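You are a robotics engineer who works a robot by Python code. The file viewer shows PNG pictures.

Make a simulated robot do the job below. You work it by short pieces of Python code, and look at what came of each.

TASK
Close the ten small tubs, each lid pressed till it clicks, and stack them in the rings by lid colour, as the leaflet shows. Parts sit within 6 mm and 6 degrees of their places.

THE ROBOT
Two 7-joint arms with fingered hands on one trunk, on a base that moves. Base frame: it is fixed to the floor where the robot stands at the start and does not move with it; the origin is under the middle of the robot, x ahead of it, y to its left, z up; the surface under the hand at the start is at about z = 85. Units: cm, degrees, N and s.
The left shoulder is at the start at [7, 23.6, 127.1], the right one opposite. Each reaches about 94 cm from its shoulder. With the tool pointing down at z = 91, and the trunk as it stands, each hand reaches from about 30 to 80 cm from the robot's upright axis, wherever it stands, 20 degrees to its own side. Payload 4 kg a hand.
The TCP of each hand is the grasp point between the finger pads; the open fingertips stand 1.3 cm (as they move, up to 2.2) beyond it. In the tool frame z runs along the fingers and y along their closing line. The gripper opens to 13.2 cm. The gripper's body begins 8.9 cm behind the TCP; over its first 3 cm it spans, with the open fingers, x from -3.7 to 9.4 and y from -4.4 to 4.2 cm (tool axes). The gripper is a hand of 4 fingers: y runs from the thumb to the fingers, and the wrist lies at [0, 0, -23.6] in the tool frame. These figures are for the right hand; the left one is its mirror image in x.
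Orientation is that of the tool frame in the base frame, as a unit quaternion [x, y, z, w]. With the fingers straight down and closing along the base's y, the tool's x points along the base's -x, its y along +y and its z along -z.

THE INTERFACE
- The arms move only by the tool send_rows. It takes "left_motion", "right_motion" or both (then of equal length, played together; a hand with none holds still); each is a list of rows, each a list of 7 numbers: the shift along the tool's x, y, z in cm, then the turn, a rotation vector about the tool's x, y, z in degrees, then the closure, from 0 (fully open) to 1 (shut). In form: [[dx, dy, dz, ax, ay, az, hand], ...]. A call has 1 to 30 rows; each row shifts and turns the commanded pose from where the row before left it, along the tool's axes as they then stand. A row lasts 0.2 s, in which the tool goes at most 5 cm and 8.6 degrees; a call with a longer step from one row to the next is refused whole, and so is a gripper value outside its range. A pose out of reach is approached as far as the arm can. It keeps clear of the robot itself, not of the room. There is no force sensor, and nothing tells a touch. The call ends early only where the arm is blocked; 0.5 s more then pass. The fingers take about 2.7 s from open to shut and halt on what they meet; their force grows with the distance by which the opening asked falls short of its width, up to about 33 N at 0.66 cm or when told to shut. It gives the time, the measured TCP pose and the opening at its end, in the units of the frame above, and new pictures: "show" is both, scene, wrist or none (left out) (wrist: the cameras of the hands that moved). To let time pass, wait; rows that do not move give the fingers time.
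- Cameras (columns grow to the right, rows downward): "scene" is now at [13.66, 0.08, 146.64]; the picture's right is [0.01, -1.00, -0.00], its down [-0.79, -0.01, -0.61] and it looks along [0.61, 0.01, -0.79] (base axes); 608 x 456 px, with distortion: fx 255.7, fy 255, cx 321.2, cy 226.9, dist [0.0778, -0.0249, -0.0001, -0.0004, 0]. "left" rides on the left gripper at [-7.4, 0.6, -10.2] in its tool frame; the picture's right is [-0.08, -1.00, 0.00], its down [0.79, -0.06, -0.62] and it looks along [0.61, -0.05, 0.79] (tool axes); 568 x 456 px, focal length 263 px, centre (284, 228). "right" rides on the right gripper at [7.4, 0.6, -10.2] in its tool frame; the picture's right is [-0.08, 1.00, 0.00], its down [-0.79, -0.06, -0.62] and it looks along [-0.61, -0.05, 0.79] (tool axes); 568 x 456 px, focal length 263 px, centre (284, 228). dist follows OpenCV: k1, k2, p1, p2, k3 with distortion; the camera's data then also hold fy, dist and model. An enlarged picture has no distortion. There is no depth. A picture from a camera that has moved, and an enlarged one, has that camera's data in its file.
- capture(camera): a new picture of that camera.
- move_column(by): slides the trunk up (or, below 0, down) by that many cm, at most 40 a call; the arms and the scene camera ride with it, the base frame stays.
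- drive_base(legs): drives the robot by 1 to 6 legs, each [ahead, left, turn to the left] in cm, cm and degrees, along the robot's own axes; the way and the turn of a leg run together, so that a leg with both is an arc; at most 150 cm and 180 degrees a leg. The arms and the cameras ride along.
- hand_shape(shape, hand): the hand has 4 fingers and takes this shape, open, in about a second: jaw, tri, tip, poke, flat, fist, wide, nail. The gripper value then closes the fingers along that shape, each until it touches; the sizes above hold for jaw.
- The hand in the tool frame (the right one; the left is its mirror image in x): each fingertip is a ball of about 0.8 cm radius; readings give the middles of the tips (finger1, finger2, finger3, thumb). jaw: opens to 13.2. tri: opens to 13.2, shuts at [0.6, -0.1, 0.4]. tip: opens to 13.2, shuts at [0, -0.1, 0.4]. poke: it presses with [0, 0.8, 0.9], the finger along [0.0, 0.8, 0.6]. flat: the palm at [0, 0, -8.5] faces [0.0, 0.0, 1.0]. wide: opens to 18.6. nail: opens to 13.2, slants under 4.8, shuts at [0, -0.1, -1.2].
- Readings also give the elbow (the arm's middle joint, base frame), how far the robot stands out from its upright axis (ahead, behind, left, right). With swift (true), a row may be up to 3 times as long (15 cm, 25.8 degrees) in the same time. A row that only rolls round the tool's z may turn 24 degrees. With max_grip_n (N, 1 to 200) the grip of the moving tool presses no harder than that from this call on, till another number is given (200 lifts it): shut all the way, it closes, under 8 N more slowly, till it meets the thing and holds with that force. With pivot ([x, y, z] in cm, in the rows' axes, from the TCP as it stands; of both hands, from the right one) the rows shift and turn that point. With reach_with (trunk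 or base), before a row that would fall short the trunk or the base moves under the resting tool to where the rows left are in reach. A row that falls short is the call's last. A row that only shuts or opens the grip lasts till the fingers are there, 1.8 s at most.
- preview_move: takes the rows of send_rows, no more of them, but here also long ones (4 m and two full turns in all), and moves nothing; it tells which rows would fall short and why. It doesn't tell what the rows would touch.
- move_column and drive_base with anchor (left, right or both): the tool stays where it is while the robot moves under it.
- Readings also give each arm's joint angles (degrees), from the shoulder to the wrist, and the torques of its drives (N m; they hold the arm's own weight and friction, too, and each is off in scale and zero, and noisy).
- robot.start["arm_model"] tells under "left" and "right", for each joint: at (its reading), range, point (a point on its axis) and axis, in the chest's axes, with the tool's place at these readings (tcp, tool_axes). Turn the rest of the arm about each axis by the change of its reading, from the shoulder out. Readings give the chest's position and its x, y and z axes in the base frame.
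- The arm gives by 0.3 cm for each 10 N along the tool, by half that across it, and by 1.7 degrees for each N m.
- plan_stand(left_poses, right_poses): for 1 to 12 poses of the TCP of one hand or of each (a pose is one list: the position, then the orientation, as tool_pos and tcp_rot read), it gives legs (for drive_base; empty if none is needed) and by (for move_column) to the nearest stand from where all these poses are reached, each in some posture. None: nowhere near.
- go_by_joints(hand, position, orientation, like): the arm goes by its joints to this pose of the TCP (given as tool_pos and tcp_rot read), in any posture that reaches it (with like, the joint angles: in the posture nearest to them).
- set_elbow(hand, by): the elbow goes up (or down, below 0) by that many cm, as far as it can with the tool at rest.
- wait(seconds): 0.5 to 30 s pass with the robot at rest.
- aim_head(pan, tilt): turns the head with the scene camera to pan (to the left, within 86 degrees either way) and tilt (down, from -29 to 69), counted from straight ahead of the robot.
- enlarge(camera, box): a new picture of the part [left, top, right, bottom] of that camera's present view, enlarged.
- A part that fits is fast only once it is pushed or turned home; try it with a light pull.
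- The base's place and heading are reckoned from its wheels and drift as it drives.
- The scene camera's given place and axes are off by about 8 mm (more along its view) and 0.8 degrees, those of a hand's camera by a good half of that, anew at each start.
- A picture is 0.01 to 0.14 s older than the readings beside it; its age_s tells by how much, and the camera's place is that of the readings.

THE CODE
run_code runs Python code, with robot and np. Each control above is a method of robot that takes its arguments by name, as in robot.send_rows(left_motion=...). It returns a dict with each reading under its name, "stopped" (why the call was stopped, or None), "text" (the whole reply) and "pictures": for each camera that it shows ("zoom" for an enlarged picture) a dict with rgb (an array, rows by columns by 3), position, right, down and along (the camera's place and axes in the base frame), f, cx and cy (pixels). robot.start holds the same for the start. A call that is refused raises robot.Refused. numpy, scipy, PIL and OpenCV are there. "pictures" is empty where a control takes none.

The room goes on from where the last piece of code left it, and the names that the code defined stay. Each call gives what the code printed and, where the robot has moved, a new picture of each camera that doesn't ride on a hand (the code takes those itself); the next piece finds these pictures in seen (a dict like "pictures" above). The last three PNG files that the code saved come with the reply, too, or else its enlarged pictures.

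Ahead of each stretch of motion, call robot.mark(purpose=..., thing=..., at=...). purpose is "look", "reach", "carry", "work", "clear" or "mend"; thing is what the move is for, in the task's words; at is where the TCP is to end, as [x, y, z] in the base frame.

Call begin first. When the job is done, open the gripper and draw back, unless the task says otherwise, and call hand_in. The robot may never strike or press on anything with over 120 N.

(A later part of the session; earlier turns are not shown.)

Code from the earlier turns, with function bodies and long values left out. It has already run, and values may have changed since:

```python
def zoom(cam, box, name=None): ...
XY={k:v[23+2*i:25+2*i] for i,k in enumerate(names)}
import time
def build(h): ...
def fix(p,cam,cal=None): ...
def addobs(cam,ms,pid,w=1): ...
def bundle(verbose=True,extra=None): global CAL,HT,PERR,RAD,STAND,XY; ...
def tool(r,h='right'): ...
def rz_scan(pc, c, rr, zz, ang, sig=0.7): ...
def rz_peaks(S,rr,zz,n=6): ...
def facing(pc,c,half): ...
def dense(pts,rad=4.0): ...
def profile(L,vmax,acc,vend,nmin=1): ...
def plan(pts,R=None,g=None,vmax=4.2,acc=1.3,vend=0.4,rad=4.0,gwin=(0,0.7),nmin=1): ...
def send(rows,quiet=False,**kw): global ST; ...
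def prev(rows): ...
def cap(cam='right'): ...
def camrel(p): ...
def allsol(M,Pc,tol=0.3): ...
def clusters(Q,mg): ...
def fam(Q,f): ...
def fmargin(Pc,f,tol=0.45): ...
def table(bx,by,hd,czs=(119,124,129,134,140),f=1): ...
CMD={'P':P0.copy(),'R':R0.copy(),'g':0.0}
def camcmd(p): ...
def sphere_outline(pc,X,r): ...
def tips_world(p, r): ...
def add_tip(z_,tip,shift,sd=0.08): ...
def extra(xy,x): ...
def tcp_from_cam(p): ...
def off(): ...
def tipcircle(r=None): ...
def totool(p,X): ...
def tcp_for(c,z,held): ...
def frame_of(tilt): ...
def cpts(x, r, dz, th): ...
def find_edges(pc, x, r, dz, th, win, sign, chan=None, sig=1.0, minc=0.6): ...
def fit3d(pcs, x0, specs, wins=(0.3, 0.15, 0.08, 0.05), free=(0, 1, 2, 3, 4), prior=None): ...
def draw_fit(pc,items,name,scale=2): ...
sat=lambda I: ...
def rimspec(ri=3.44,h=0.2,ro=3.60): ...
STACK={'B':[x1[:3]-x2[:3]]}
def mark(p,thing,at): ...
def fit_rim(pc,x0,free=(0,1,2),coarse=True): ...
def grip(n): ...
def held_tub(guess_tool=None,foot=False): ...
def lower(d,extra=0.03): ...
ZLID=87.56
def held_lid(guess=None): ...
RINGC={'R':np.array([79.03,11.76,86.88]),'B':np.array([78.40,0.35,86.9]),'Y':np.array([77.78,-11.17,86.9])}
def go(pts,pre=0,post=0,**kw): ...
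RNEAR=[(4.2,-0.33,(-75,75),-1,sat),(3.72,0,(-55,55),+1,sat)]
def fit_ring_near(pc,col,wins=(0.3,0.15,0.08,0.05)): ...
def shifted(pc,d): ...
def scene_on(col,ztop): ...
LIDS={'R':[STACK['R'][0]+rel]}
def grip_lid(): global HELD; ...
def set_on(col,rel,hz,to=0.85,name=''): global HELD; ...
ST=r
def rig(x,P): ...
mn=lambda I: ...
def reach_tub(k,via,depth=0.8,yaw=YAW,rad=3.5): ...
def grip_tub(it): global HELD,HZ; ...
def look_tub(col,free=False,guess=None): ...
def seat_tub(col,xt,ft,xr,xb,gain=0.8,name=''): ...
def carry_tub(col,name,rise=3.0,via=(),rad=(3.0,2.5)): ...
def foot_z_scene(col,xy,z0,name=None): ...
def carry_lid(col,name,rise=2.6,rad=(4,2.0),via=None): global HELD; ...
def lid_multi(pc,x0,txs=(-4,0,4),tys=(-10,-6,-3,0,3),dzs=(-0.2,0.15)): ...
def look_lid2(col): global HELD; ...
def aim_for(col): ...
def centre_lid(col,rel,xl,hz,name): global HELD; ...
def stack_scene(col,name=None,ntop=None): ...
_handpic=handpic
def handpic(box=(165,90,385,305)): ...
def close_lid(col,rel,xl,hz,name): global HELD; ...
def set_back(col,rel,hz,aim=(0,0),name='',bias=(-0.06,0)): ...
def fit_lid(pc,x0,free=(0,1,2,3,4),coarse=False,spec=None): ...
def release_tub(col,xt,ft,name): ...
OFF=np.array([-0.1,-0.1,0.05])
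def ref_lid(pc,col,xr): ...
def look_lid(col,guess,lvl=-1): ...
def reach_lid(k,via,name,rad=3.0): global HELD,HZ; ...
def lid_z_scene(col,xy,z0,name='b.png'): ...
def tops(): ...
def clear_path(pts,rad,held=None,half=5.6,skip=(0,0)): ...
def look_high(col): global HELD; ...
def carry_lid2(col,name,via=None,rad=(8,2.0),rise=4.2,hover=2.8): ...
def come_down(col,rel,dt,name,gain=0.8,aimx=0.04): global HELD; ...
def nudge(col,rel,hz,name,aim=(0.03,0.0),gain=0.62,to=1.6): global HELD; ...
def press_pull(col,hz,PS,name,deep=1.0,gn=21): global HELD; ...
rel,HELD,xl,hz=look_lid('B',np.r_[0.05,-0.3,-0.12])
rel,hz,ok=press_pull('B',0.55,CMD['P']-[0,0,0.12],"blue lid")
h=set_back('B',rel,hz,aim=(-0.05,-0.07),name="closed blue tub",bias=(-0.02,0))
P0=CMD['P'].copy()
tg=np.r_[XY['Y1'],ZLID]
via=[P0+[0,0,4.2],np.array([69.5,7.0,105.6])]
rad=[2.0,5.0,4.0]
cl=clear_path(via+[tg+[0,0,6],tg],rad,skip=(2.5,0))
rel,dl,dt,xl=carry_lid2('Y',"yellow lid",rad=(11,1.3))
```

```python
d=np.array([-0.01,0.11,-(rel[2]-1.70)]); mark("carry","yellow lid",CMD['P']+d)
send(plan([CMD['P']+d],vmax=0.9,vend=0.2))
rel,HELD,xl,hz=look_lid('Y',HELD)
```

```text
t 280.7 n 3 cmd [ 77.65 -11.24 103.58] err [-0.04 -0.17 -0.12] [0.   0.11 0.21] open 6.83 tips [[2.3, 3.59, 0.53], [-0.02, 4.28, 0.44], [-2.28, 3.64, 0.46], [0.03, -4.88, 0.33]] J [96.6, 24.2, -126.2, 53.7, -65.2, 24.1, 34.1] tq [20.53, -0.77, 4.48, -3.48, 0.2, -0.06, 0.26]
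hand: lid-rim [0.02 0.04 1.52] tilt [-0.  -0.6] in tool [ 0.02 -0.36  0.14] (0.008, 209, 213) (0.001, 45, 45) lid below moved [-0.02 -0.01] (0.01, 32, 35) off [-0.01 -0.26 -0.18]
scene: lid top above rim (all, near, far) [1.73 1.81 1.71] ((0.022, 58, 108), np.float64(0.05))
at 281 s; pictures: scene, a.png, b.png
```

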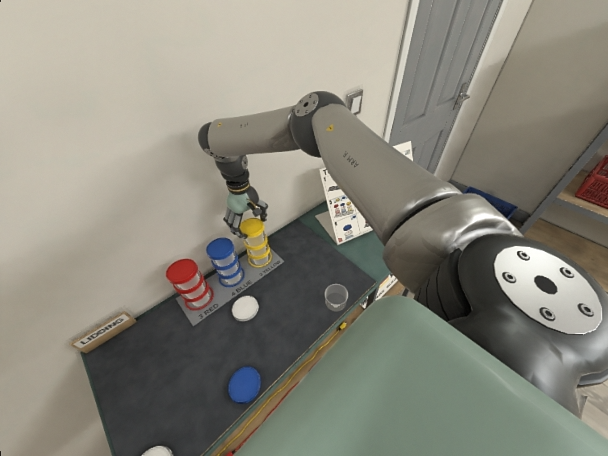

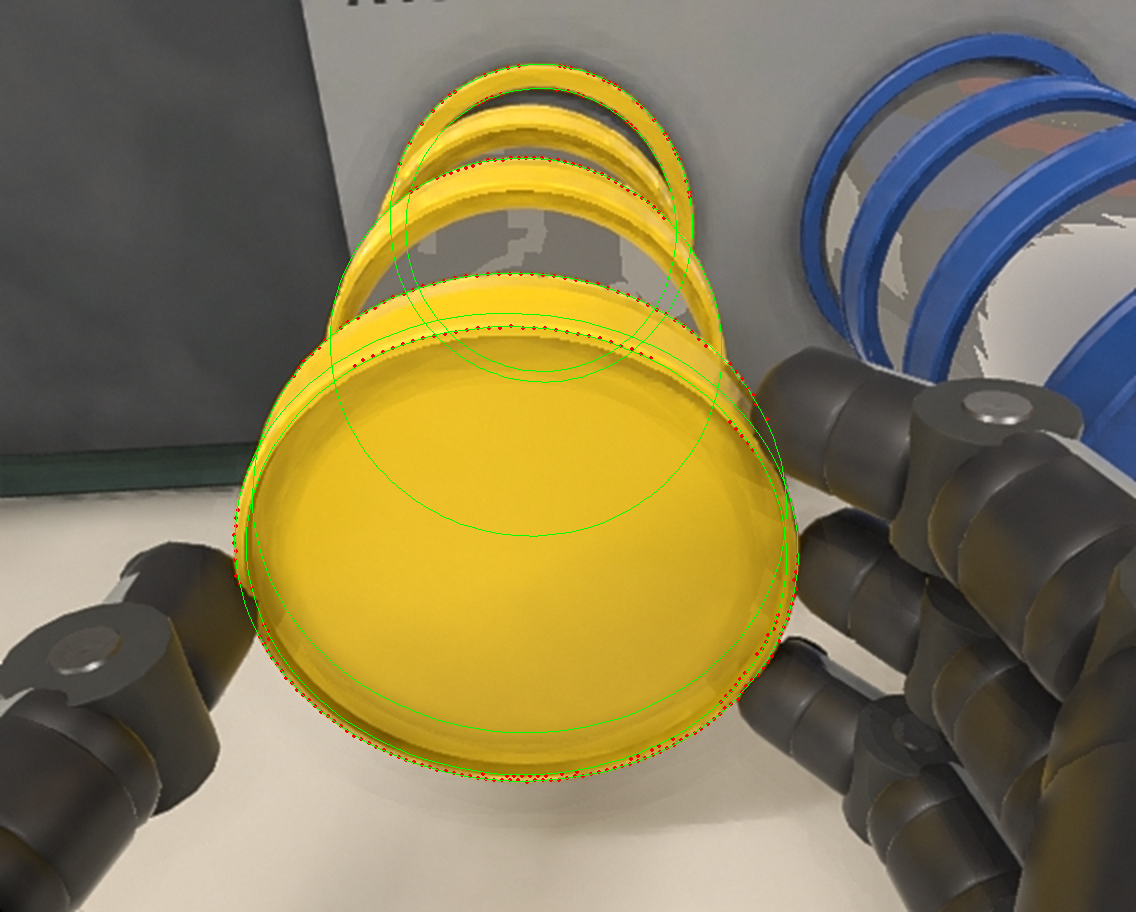

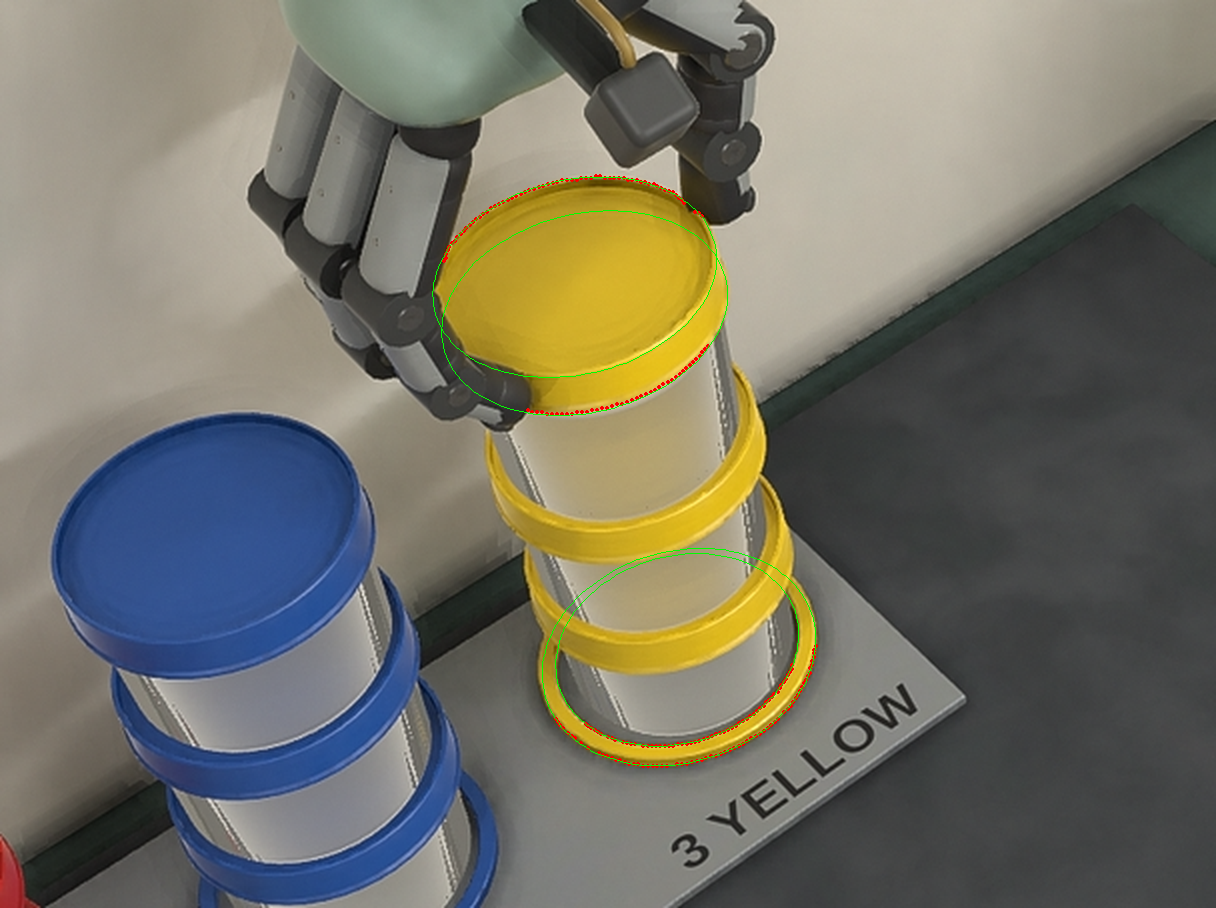

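```python
def close_lid(col,rel,xl,hz,name):
    global HELD
    assert np.linalg.norm(rel[:2])<0.11 and np.abs(xl[3:]).max()<2.5 and 1.45<hz<2.4
    tg=CMD['P']-[0,0,hz-0.33]; mark("work",name+" onto the tub",tg)
    send(plan([tg],vmax=0.42,vend=0.2))
    rel,HELD,xl,hz=look_lid(col,HELD)
    assert hz<0.72 and np.abs(xl[3:]).max()<1.6 and np.linalg.norm(rel[:2])<0.25 and HELD[2]<0.2,'not on'
    return press_pull(col,hz,CMD['P']+[0,0,0.2],name,gn=18 if HELD[2]>0.03 else 21)
rel,hz,ok=close_lid('Y',rel,xl,hz-0.03,"yellow lid"); print(ok)
```

```text
t 281.7 n 4 cmd [ 77.65 -11.24 102.22] err [ 0.01 -0.07  0.26] [-0.12 -0.11  0.21] open 6.82 tips [[2.3, 3.59, 0.53], [-0.02, 4.28, 0.44], [-2.28, 3.64, 0.46], [0.03, -4.88, 0.33]] J [95.4, 24.1, -126.1, 53.2, -64.3, 23.5, 34.2] tq [19.47, -1.52, 3.96, -3.3, 0.05, 0.15, 0.21]
hand: lid-rim [-0.08  0.08  0.66] tilt [ 0.1 -1.2] in tool [ 0.02 -0.36  0.13] (0.007, 213, 215) (0.001, 44, 44) lid below moved [-0.02 -0.03] (0.01, 36, 38) off [-0.09 -0.12  0.33]
scene: lid top above rim (all, near, far) [0.67 0.68 0.66] ((0.014, 81, 104), np.float64(0.06))
t 283.1 n 5 cmd [ 77.65 -11.24 101.42] err [-0.03  0.01  0.71] [-0.01 -0.34  0.21] open 6.74 tips [[2.36, 3.5, 0.49], [-0.06, 4.2, 0.48], [-2.28, 3.64, 0.46], [0.05, -4.86, 0.27]] J [94.9, 23.9, -126.0, 52.6, -64.0, 23.4, 34.1] tq [14.22, -1.65, 2.57, -2.04, 0.12, 0.28, 0.21]
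hand: lid-rim [-0.1   0.1   0.44] tilt [ 0.  -1.9] in tool [ 0.02 -0.37  0.04] (0.01, 203, 208) (0.007, 72, 72) lid below moved [-0.01  0.01] (0.012, 34, 36) off [-0.05 -0.03  0.82]
scene: lid top above rim (all, near, far) [0.53 0.52 0.56] ((0.021, 78, 98), np.float64(-0.05))
foot pressed -4.74 (0.008, 38, 41)
t 284.3 n 3 cmd [ 77.65 -11.24 103.02] err [-0.27 -0.12  0.21] [ 0.11 -0.12  0.21] open 6.74 tips [[2.29, 3.51, 0.58], [-0.06, 4.2, 0.48], [-2.28, 3.64, 0.46], [0.05, -4.86, 0.27]] J [96.1, 24.7, -125.6, 54.1, -65.0, 23.2, 34.2] tq [20.01, -1.81, 4.29, -3.85, 0.05, 0.17, 0.18]
hand: lid-rim [-0.18 -0.01  1.23] tilt [-0.3 -0.4] in tool [-0.02 -0.35  0.06] (0.007, 169, 169) (0.001, 32, 32) lid below moved [-0.01  0.  ] (0.01, 33, 34) off [-0.16 -0.16  0.04]
scene: lid top above rim (all, near, far) [1.22 1.19 1.25] ((0.02, 60, 100), np.float64(0.04))
lid rose 0.69 foot rose 0.78 (0.01, 37, 41)
True
at 284 s; pictures: scene, a.png, b.png, c.png
```

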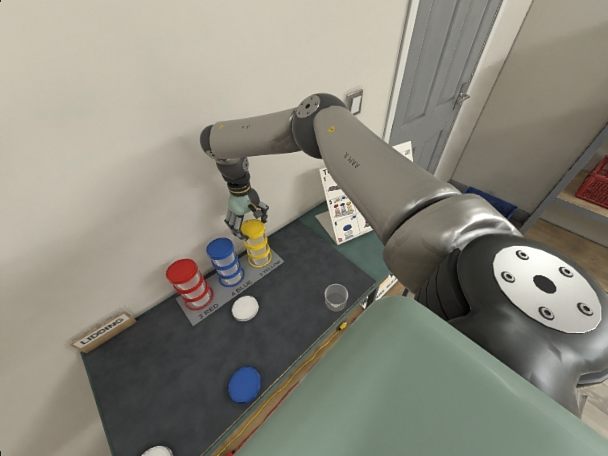

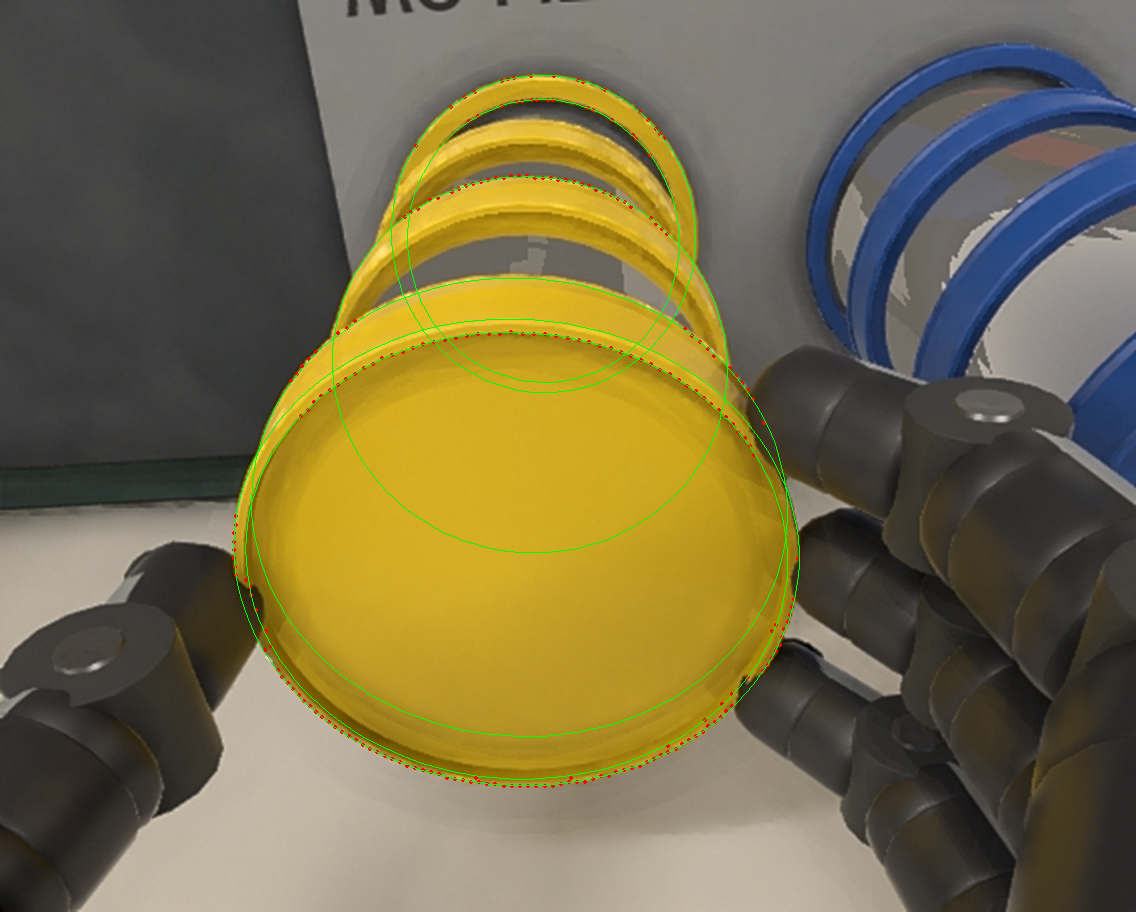

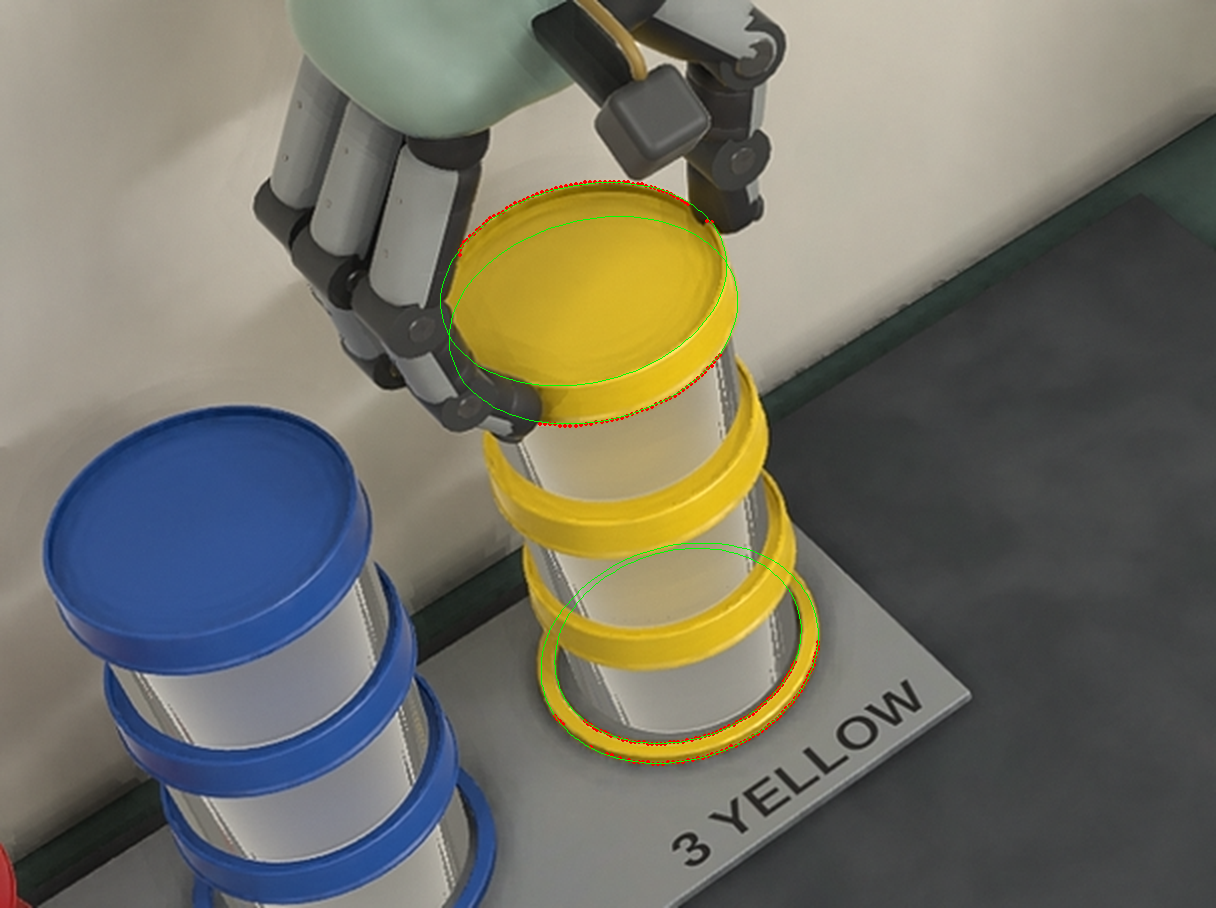

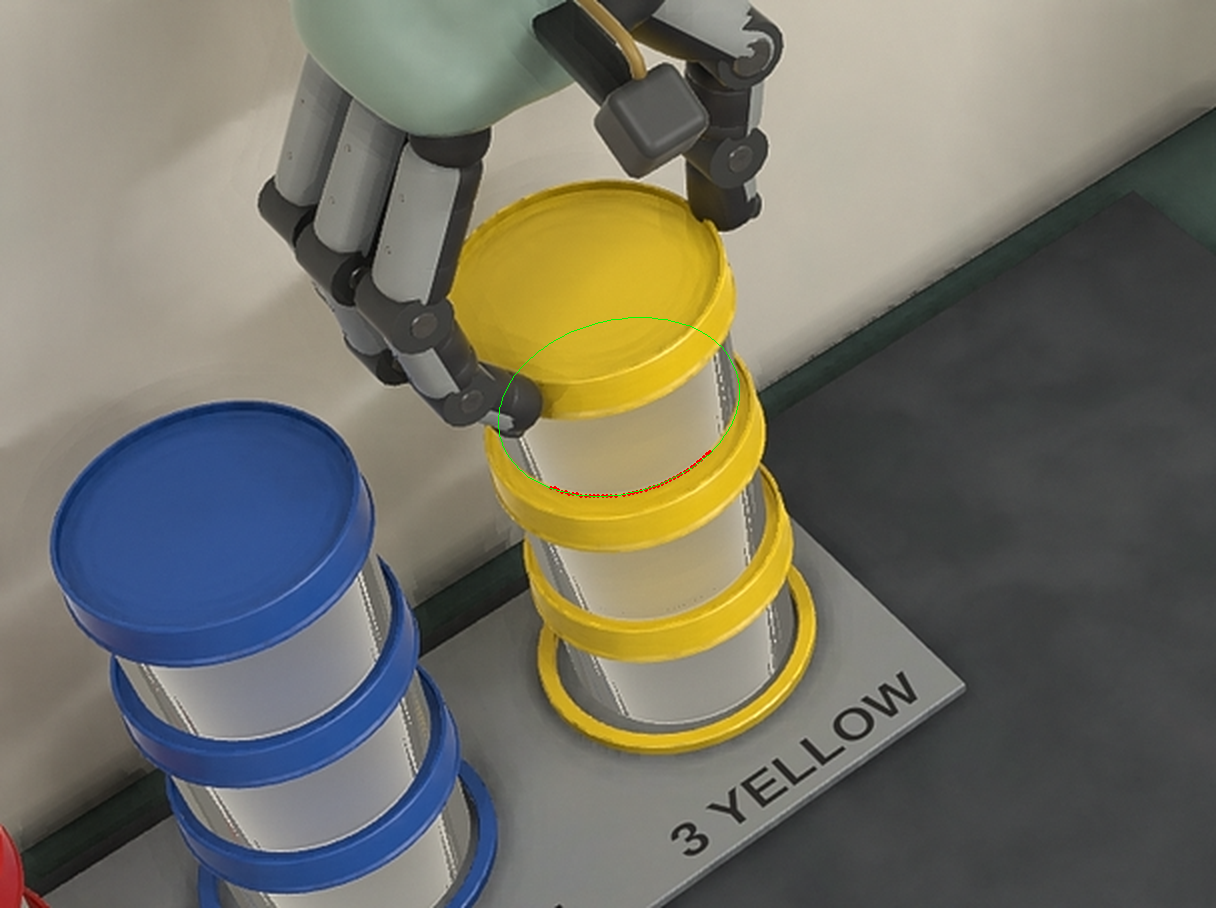

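```python
h=set_back('Y',rel,hz,aim=aim_for('Y'),name="closed yellow tub",bias=(-0.05,-0.03))
LIDS['Y'][-1][2]=15.36
ps=stack_scene('Y','b.png')
assert 0.4<h<0.66
P0=CMD['P'].copy(); tg=np.r_[XY['T01'],90.3]
via=[P0+[0,0,5.0]]; rad=[2.0,4.5]
cl=clear_path(via+[tg+[0,0,6],tg],rad,skip=(2.5,0)); print(cl,tops())
assert min(v[0] for v in cl.values())>1.2
it=reach_tub('T01',via,rad=rad); grip_tub(it)
```

```text
set back by [ 0.04 -0.02 -0.84]
t 286.8 n 1 cmd [ 77.69 -11.26 102.17] err [-0.14 -0.11 -0.13] [ 0.11 -0.12  0.21] open 9.38 tips [[2.3, 5.52, 0.6], [0.06, 5.55, 0.55], [-2.34, 5.38, 0.6], [-0.1, -5.74, 0.29]] J [94.9, 24.0, -125.8, 52.6, -64.3, 23.4, 33.8] tq [20.87, -1.3, 4.38, -3.4, 0.08, 0.06, 0.26]
hand: lid-rim [-0.    0.01  0.49] tilt [ 0.2 -1.4] in tool [ 0.01 -0.35 -0.18] (0.009, 210, 221) (0.007, 77, 77) lid below moved [ 0.03 -0.02] (0.006, 37, 38) off [-0.03 -0.11 -0.1 ]
scene: lid top above rim (all, near, far) [0.54 0.52 0.55] ((0.021, 89, 121), np.float64(0.06))
closed at [-0.   -0.09 15.36] height 0.54 tilt [ 0.2 -1.4]
Y 0 z 5.17 xy at nominal z [-0.07, -0.17] foot z -0.03 lid-foot 5.2 (0.015, 55, 68)
Y 1 z 10.29 xy at nominal z [0.01, -0.13] foot z 5.07 lid-foot 5.22 (0.011, 62, 74)
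Y near/far 15.43 15.46
Y 2 z 15.45 xy at nominal z [0.09, -0.09] foot z 10.19 lid-foot 5.26 (0.015, 116, 143)
{'R': (11.6, [77.7, -11.3, 105.2], 5), 'B': (2.01, [77.7, -11.3, 105.2], 1), 'Y': (2.05, [77.7, -11.3, 105.2], 3)} {'R': np.float64(102.23635086316008), 'B': np.float64(102.26), 'Y': np.float64(102.26)}
t 290.6 n 14 cmd [ 45.9  -17.24  90.3 ] err [-0.18 -0.02  0.01] [ 0.11 -0.12  0.21] open 8.9 tips [[2.29, 5.18, 0.51], [0.03, 5.16, 0.48], [-2.3, 5.2, 0.5], [-0.01, -5.49, 0.33]] J [82.4, 69.8, -123.2, 114.0, -52.9, -17.9, 40.2] tq [9.31, 0.34, 4.83, 1.39, 0.02, 0.16, 0.27]
tub [ 45.68 -17.44  91.06   0.     0.  ] (0.007, 203, 203) in tool [ 0.17 -0.31 -0.9 ] off [-0.03  0.1  -0.14]
t 292.3 n 1 cmd [ 45.9  -17.24  90.3 ] err [-0.19 -0.02  0.01] [ 0.11 -0.12  0.21] open 6.35 tips [[2.29, 3.27, 0.51], [0.01, 4.0, 0.47], [-2.39, 3.11, 0.5], [0.0, -4.64, 0.37]] J [82.4, 69.8, -123.2, 114.0, -52.9, -17.9, 40.2] tq [9.4, 0.67, 4.9, 1.67, 0.1, 0.0, 0.22]
tipcircle (array([ 0.07, -0.35,  4.28]), array([-0.04,  0.07, -0.04,  0.01]))
held [ 45.63 -17.47  91.04  -0.01  -0.12] (0.003, 202, 202) in tool [ 0.21 -0.35 -0.88] foot [ 45.64 -17.48  86.14] tips [ 0.07 -0.35  4.28]
at 292 s; pictures: scene, a.png, b.png, c.png
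```

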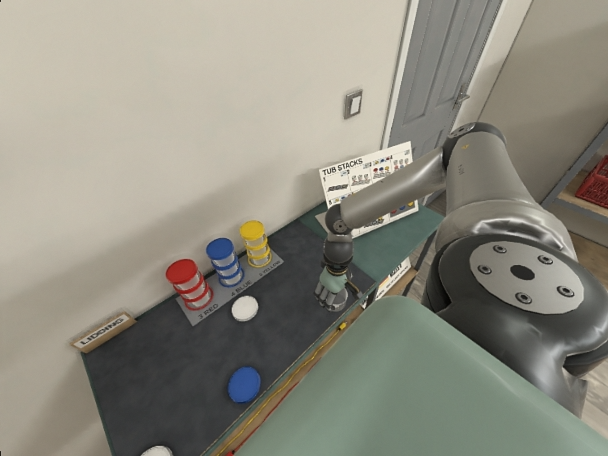

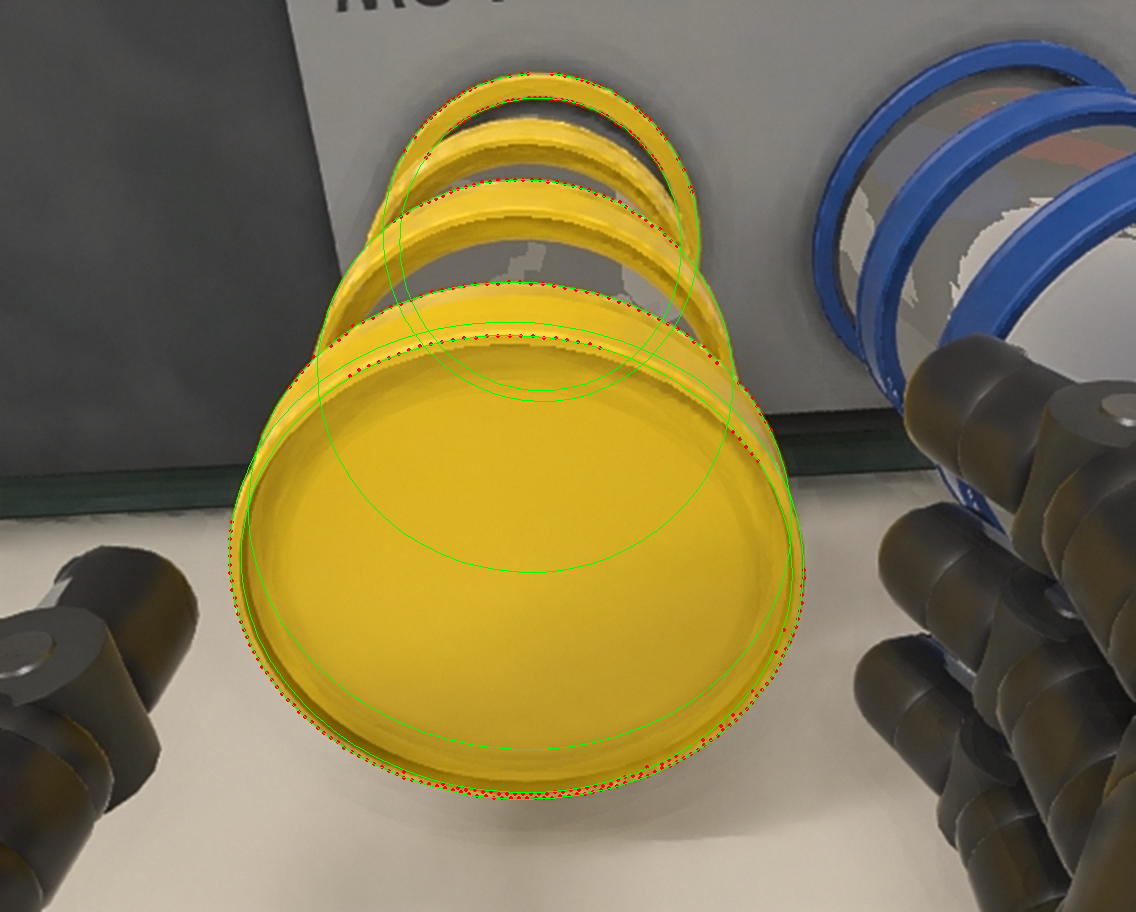

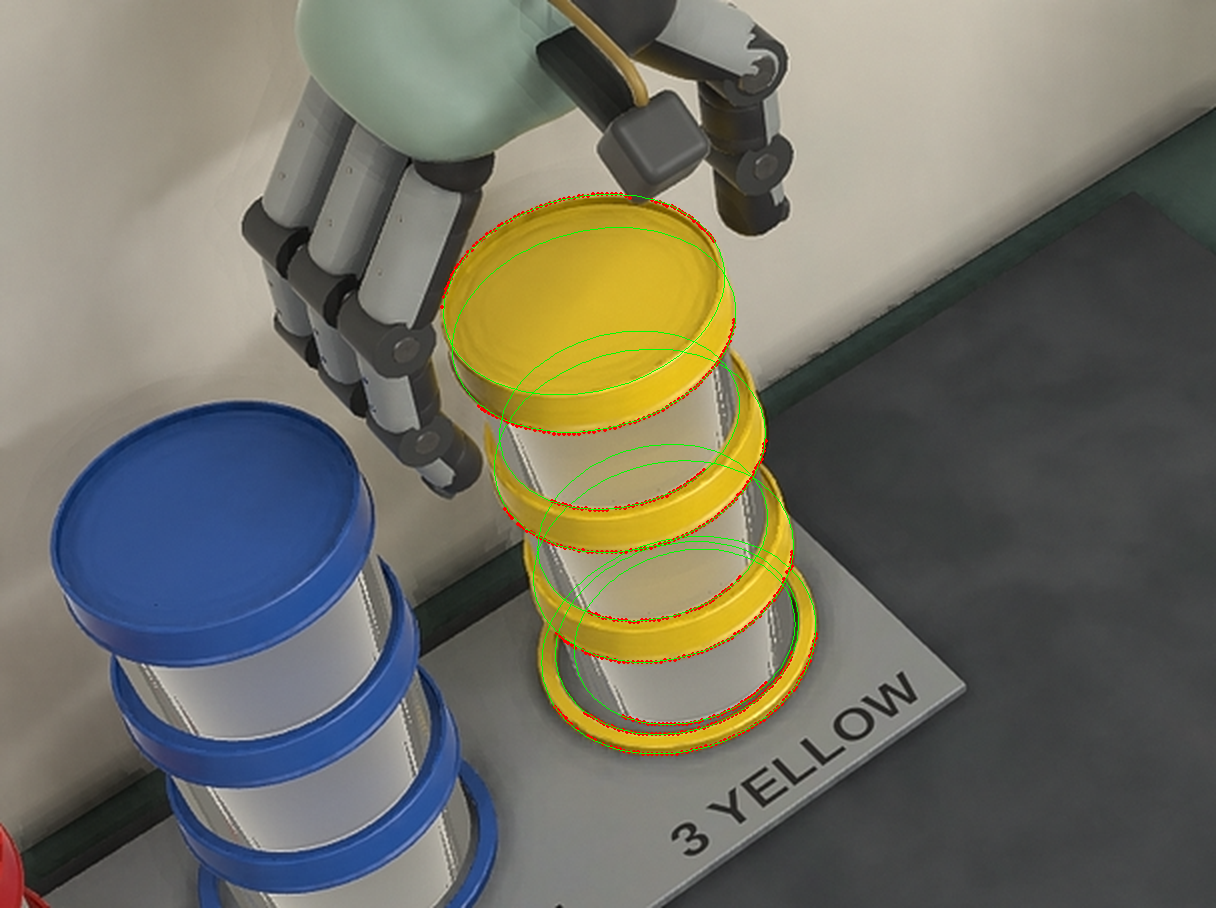

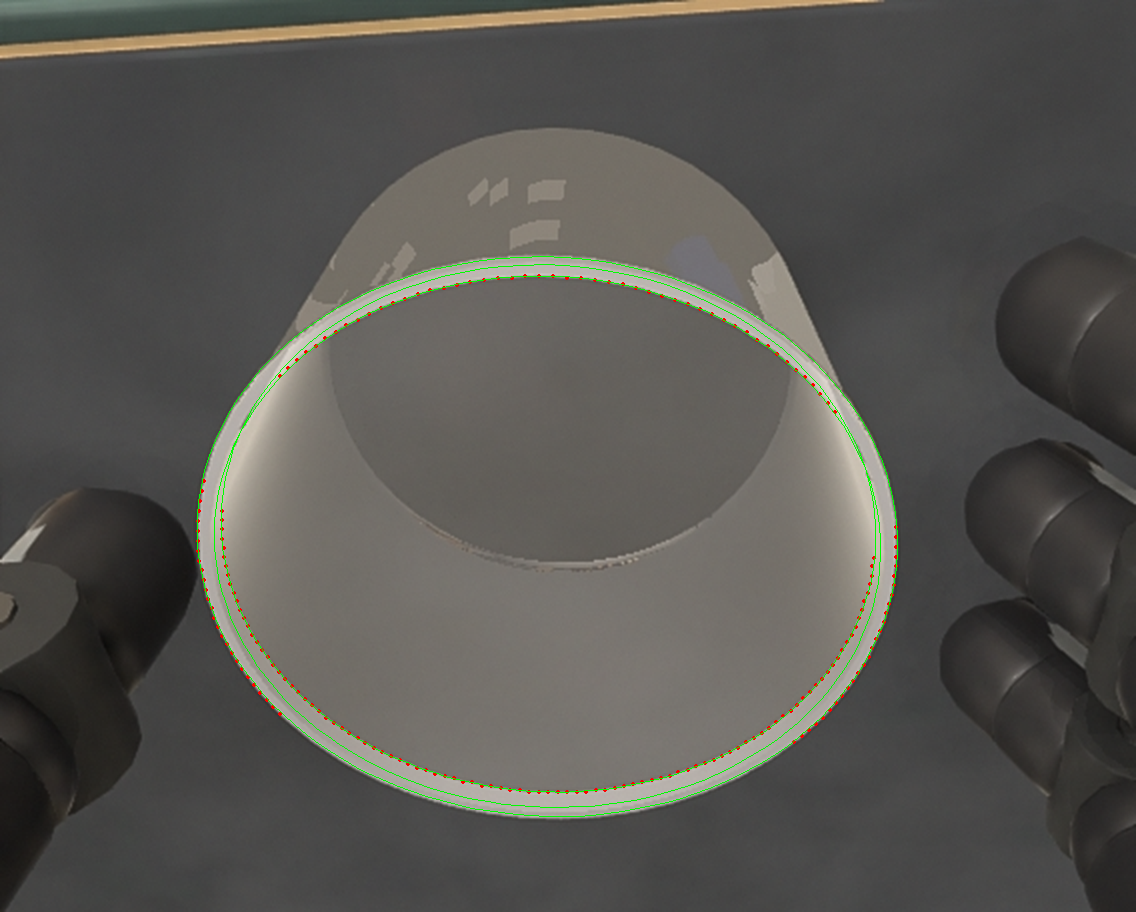

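```python
L=RINGC['B']+LIDS['B'][-1]; tg=tcp_for(RINGC['B'][:2],L[2]+4.61,HELD)-OFF; top=tg[2]+4.0
via=[CMD['P']+[0,0,6.0],np.array([62.0,-8.6,top])]; rad=(3.0,8.0,2.5)
cl=clear_path(via+[np.r_[tg[:2],top],tg+[0,0,1.0]],list(rad),held=4.05,half=4.3,skip=(0,2.0)); print(cl)
assert min(v[0] for v in cl.values())>2.0
xt,ft,xr,xb=carry_tub('B',"fourth tub for the blue stack",rise=4.0,via=via,rad=rad)
```

```text
{'R': (4.53, [78.3, 0.1, 108.9], 23), 'B': (2.54, [78.3, 0.1, 108.9], 11), 'Y': (4.47, [78.3, 0.1, 108.9], 45)}
t 296.5 n 16 cmd [ 78.6    0.14 106.94] err [ 0.04 -0.33  0.02] [ 0.11 -0.12  0.21] open 6.0 tips [[2.3, 3.36, 0.56], [0.02, 3.81, 0.54], [-2.35, 3.02, 0.5], [-0.05, -4.53, 0.46]] J [98.4, 14.6, -120.8, 53.7, -70.7, 23.1, 42.1] tq [21.43, -0.53, 4.42, -3.15, 0.07, 0.04, 0.23]
held [ 78.37  -0.53 107.65  -0.68  -0.57] (0.006, 190, 191) in tool [ 0.22 -0.34 -0.86] foot [ 78.42  -0.59 102.75] tips [ 0.23 -0.34  4.21]
lid below rel ring [-0.05 -0.18 15.36] (0.006, 127, 134) known [-0.04 -0.18 15.36] | foot rel ring [ 0.07 -0.26 15.85] (0.0, 31, 31) | foot rel lid [ 0.12 -0.08  0.49] off [ 0.01 -0.34 -0.14]
at 297 s; pictures: scene, a.png
```

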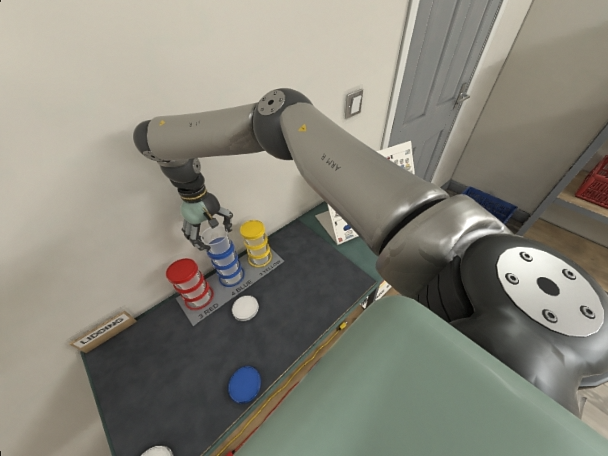

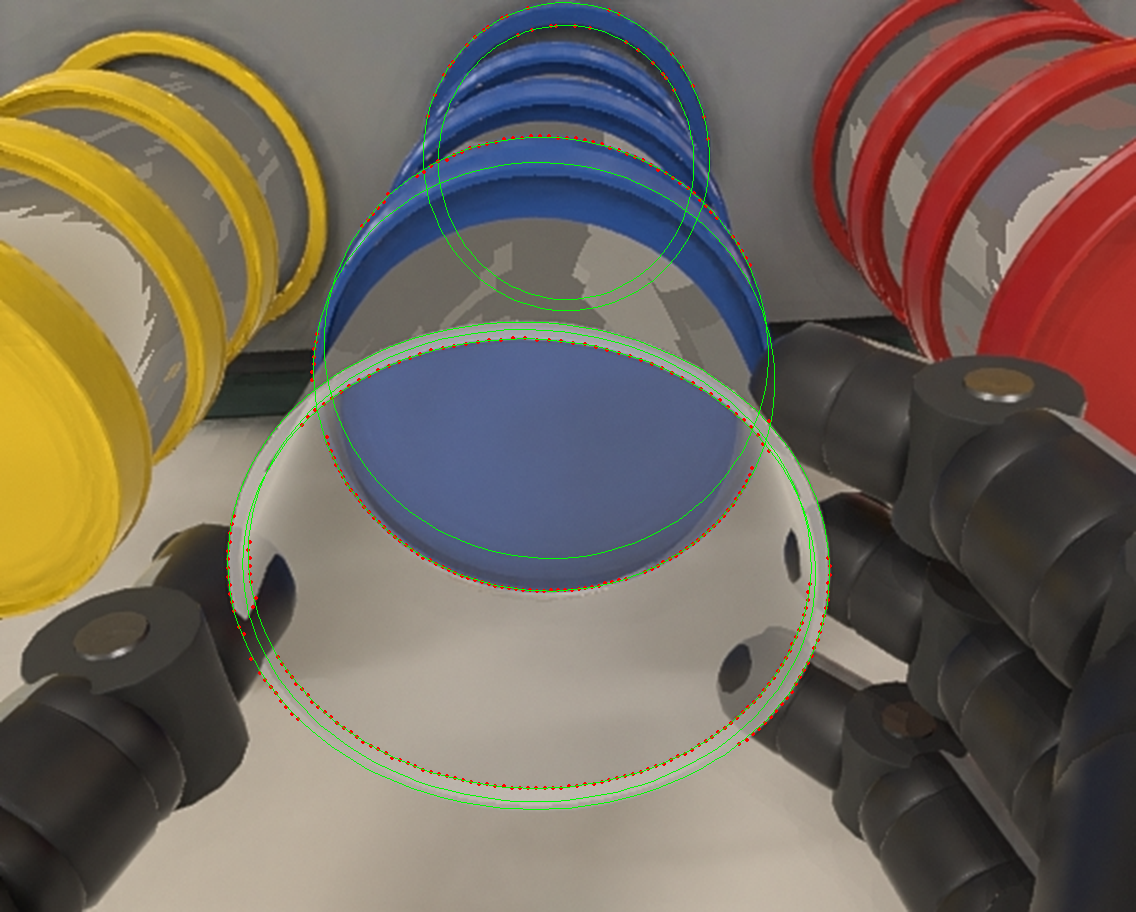

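```python
def handpic(box=(165,90,385,305)):
    if box[1]<=60: box=(150,36,420,310)
    time.sleep(0.7); return _handpic(box)
seat_tub('B',xt,ft,xr,xb,gain=0.7,name="fourth tub for the blue stack")
```

```text
lower by [-0.07  0.1  -0.79]
t 297.2 n 2 cmd [ 78.53   0.24 106.14] err [-0.16 -0.23  0.26] [ 0.11 -0.12  0.21] open 6.0 tips [[2.27, 3.12, 0.47], [0.02, 3.81, 0.54], [-2.35, 3.02, 0.5], [-0.05, -4.53, 0.46]] J [97.6, 14.6, -120.7, 53.8, -70.2, 22.5, 42.4] tq [20.96, -0.54, 4.42, -2.83, 0.06, -0.04, 0.22]
held [ 78.14  -0.41 107.12  -0.39  -0.3 ] (0.005, 187, 190) in tool [ 0.21 -0.36 -0.86] foot [ 78.16  -0.45 102.22] tips [ 0.04 -0.37  4.16]
Traceback (most recent call last):
  File "code64", line 29, in look_tub
    xr,Er,q2=fit_ring_near(pc,col)
             ~~~~~~~~~~~~~^^^^^^^^
  File "code46", line 15, in fit_ring_near
    return fit3d(pc,np.r_[RINGC[col],0,0],RNEAR,free=(0,1),wins=wins)
  File "code33", line 34, in fit3d
    s=least_squares(res,x[free],loss='cauchy',f_scale=max(win/6,0.012)); x[free]=s.x
  File "code33", line 33, in res
    return np.concatenate(out)
           ~~~~~~~~~~~~~~^^^^^
ValueError: need at least one array to concatenate
at 297 s; pictures: scene, 818_zoom.png
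```

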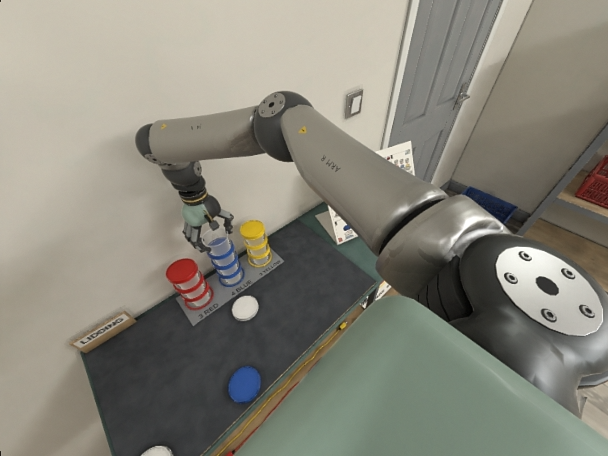

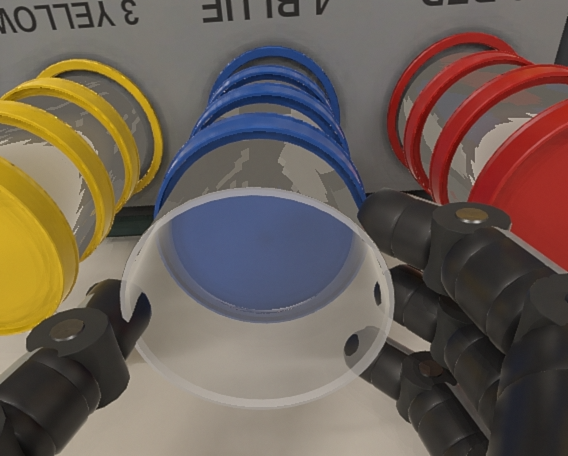

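```python
def handpic(box=(165,90,385,305)):
    time.sleep(0.7); return _handpic(box)
def fit_ring_near(pc,col,wins=(0.3,0.15,0.08,0.05)):
    pr_=fix(zoom('right',[215,30,365,150]),'right')
    x,E,q=fit3d(pr_,np.r_[RINGC[col],0,0],RNEAR,free=(0,1),wins=wins)
    return x,[],q
xt,ft,xr,xb=look_tub('B')
print(xr.round(2))
```

```text
held [ 78.14  -0.41 107.11  -0.41  -0.36] (0.006, 188, 188) in tool [ 0.21 -0.36 -0.86] foot [ 78.17  -0.45 102.21] tips [ 0.04 -0.37  4.16]
lid below rel ring [-0.07 -0.22 15.5 ] (0.004, 129, 137) known [-0.04 -0.18 15.36] | foot rel ring [-0.11 -0.21 15.31] (0.01, 112, 112) | foot rel lid [-0.04  0.01 -0.19] off [-0.17 -0.31  0.11]
[78.28 -0.24 86.9   0.    0.  ]
at 297 s; pictures: a.png
```

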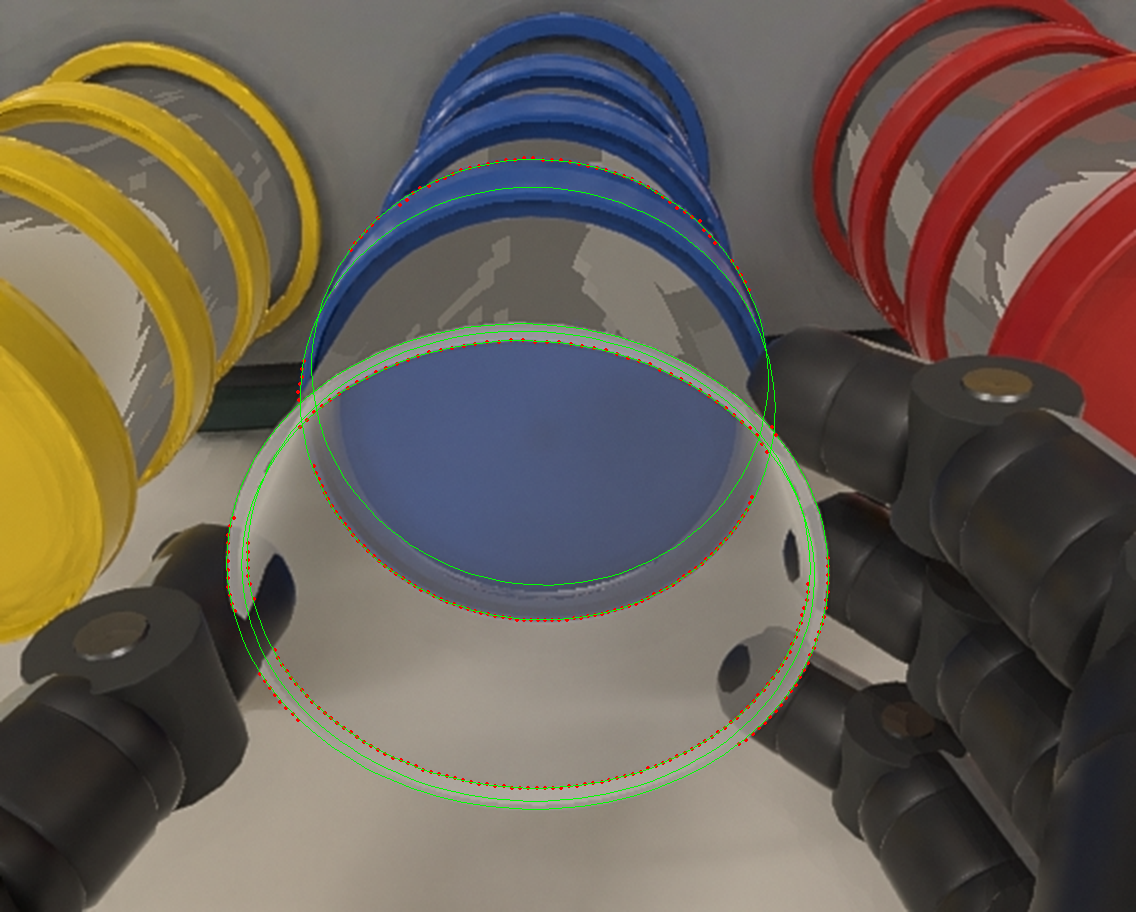

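```python
release_tub('B',xt,ft,"fourth tub for the blue stack")
P0=CMD['P'].copy(); tg=np.r_[XY['B4'],ZLID]
via=[P0+[0,0,5.2],np.array([68.5,5.2,110.6])]; rad=[2.0,6.0,4.5]
cl=clear_path(via+[tg+[0,0,6],tg],rad,half=5.4,skip=(3.5,0)); print(cl,tops())
assert min(v[0] for v in cl.values())>1.2
reach_lid('B4',via,"last blue lid",rad=rad)
grip_lid()
```

```text
t 298.9 n 1 cmd [ 78.53   0.24 106.14] err [-0.17 -0.24  0.22] [ 0.11 -0.12  0.21] open 8.91 tips [[2.3, 5.19, 0.62], [-0.01, 5.04, 0.63], [-2.32, 5.19, 0.46], [0.0, -5.53, 0.3]] J [97.6, 14.6, -120.7, 53.9, -70.2, 22.4, 42.5] tq [21.18, -0.92, 4.43, -3.32, 0.1, 0.07, 0.24]
free tub [ 78.14  -0.45 107.15   0.     0.  ] (0.005, 201, 203)
lid below rel ring [-0.08 -0.22 15.58] (0.008, 129, 138) known [-0.04 -0.18 15.36] | foot rel ring [-0.13 -0.21 15.35] (0.008, 100, 108) | foot rel lid [-0.05  0.01 -0.22] off [-0.18 -0.32  0.08]
rim rel ring [-0.13 -0.21 20.04] rim above lid below 4.68 tilt [-0.  -0.2]
rim, commanded frame [ 78.32  -0.13 107.07]
{'R': (6.49, [78.5, 0.3, 109.9], 1), 'B': (1.95, [78.5, 0.3, 109.9], 3), 'Y': (6.75, [78.5, 0.3, 109.9], 3)} {'R': np.float64(102.23635086316008), 'B': np.float64(106.9360050148658), 'Y': np.float64(102.26)}
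t 303.0 n 16 cmd [48.04 16.02 87.56] err [-0.07 -0.23 -0.13] [ 0.11 -0.12  0.21] open 9.16 tips [[2.23, 5.46, 0.52], [0.02, 5.4, 0.49], [-2.31, 5.51, 0.49], [0.03, -5.62, 0.34]] J [79.3, 12.3, -123.3, 103.9, -57.3, -18.6, 90.5] tq [14.47, -1.8, 5.33, 1.77, 0.2, 0.07, 0.22]
lid on mat [47.82 15.79 87.58 -0.12  0.17] (0.011, 271, 277) in tool [ 0.14 -0.06 -0.2 ] off [-0.07 -0.17 -0.18]
t 304.3 n 1 cmd [48.04 16.02 87.56] err [-0.07 -0.22 -0.11] [ 0.11 -0.12  0.21] open 7.28 tips [[2.28, 3.81, 0.55], [0.05, 4.4, 0.6], [-2.36, 3.84, 0.52], [-0.01, -5.25, 0.4]] J [79.3, 12.3, -123.3, 103.9, -57.4, -18.5, 90.6] tq [14.77, -1.06, 5.07, 1.86, 0.13, 0.09, 0.23]
tipcircle (array([-0.07, -0.42,  4.83]), array([ 0.01, -0.01,  0.01, -0.  ]))
held lid [47.79 15.5  87.66 -0.17  0.15] (0.011, 269, 272) in tool [ 0.14 -0.37 -0.24] tips [-0.07 -0.42  4.83]
at 304 s; pictures: scene, a.png, c.png
```

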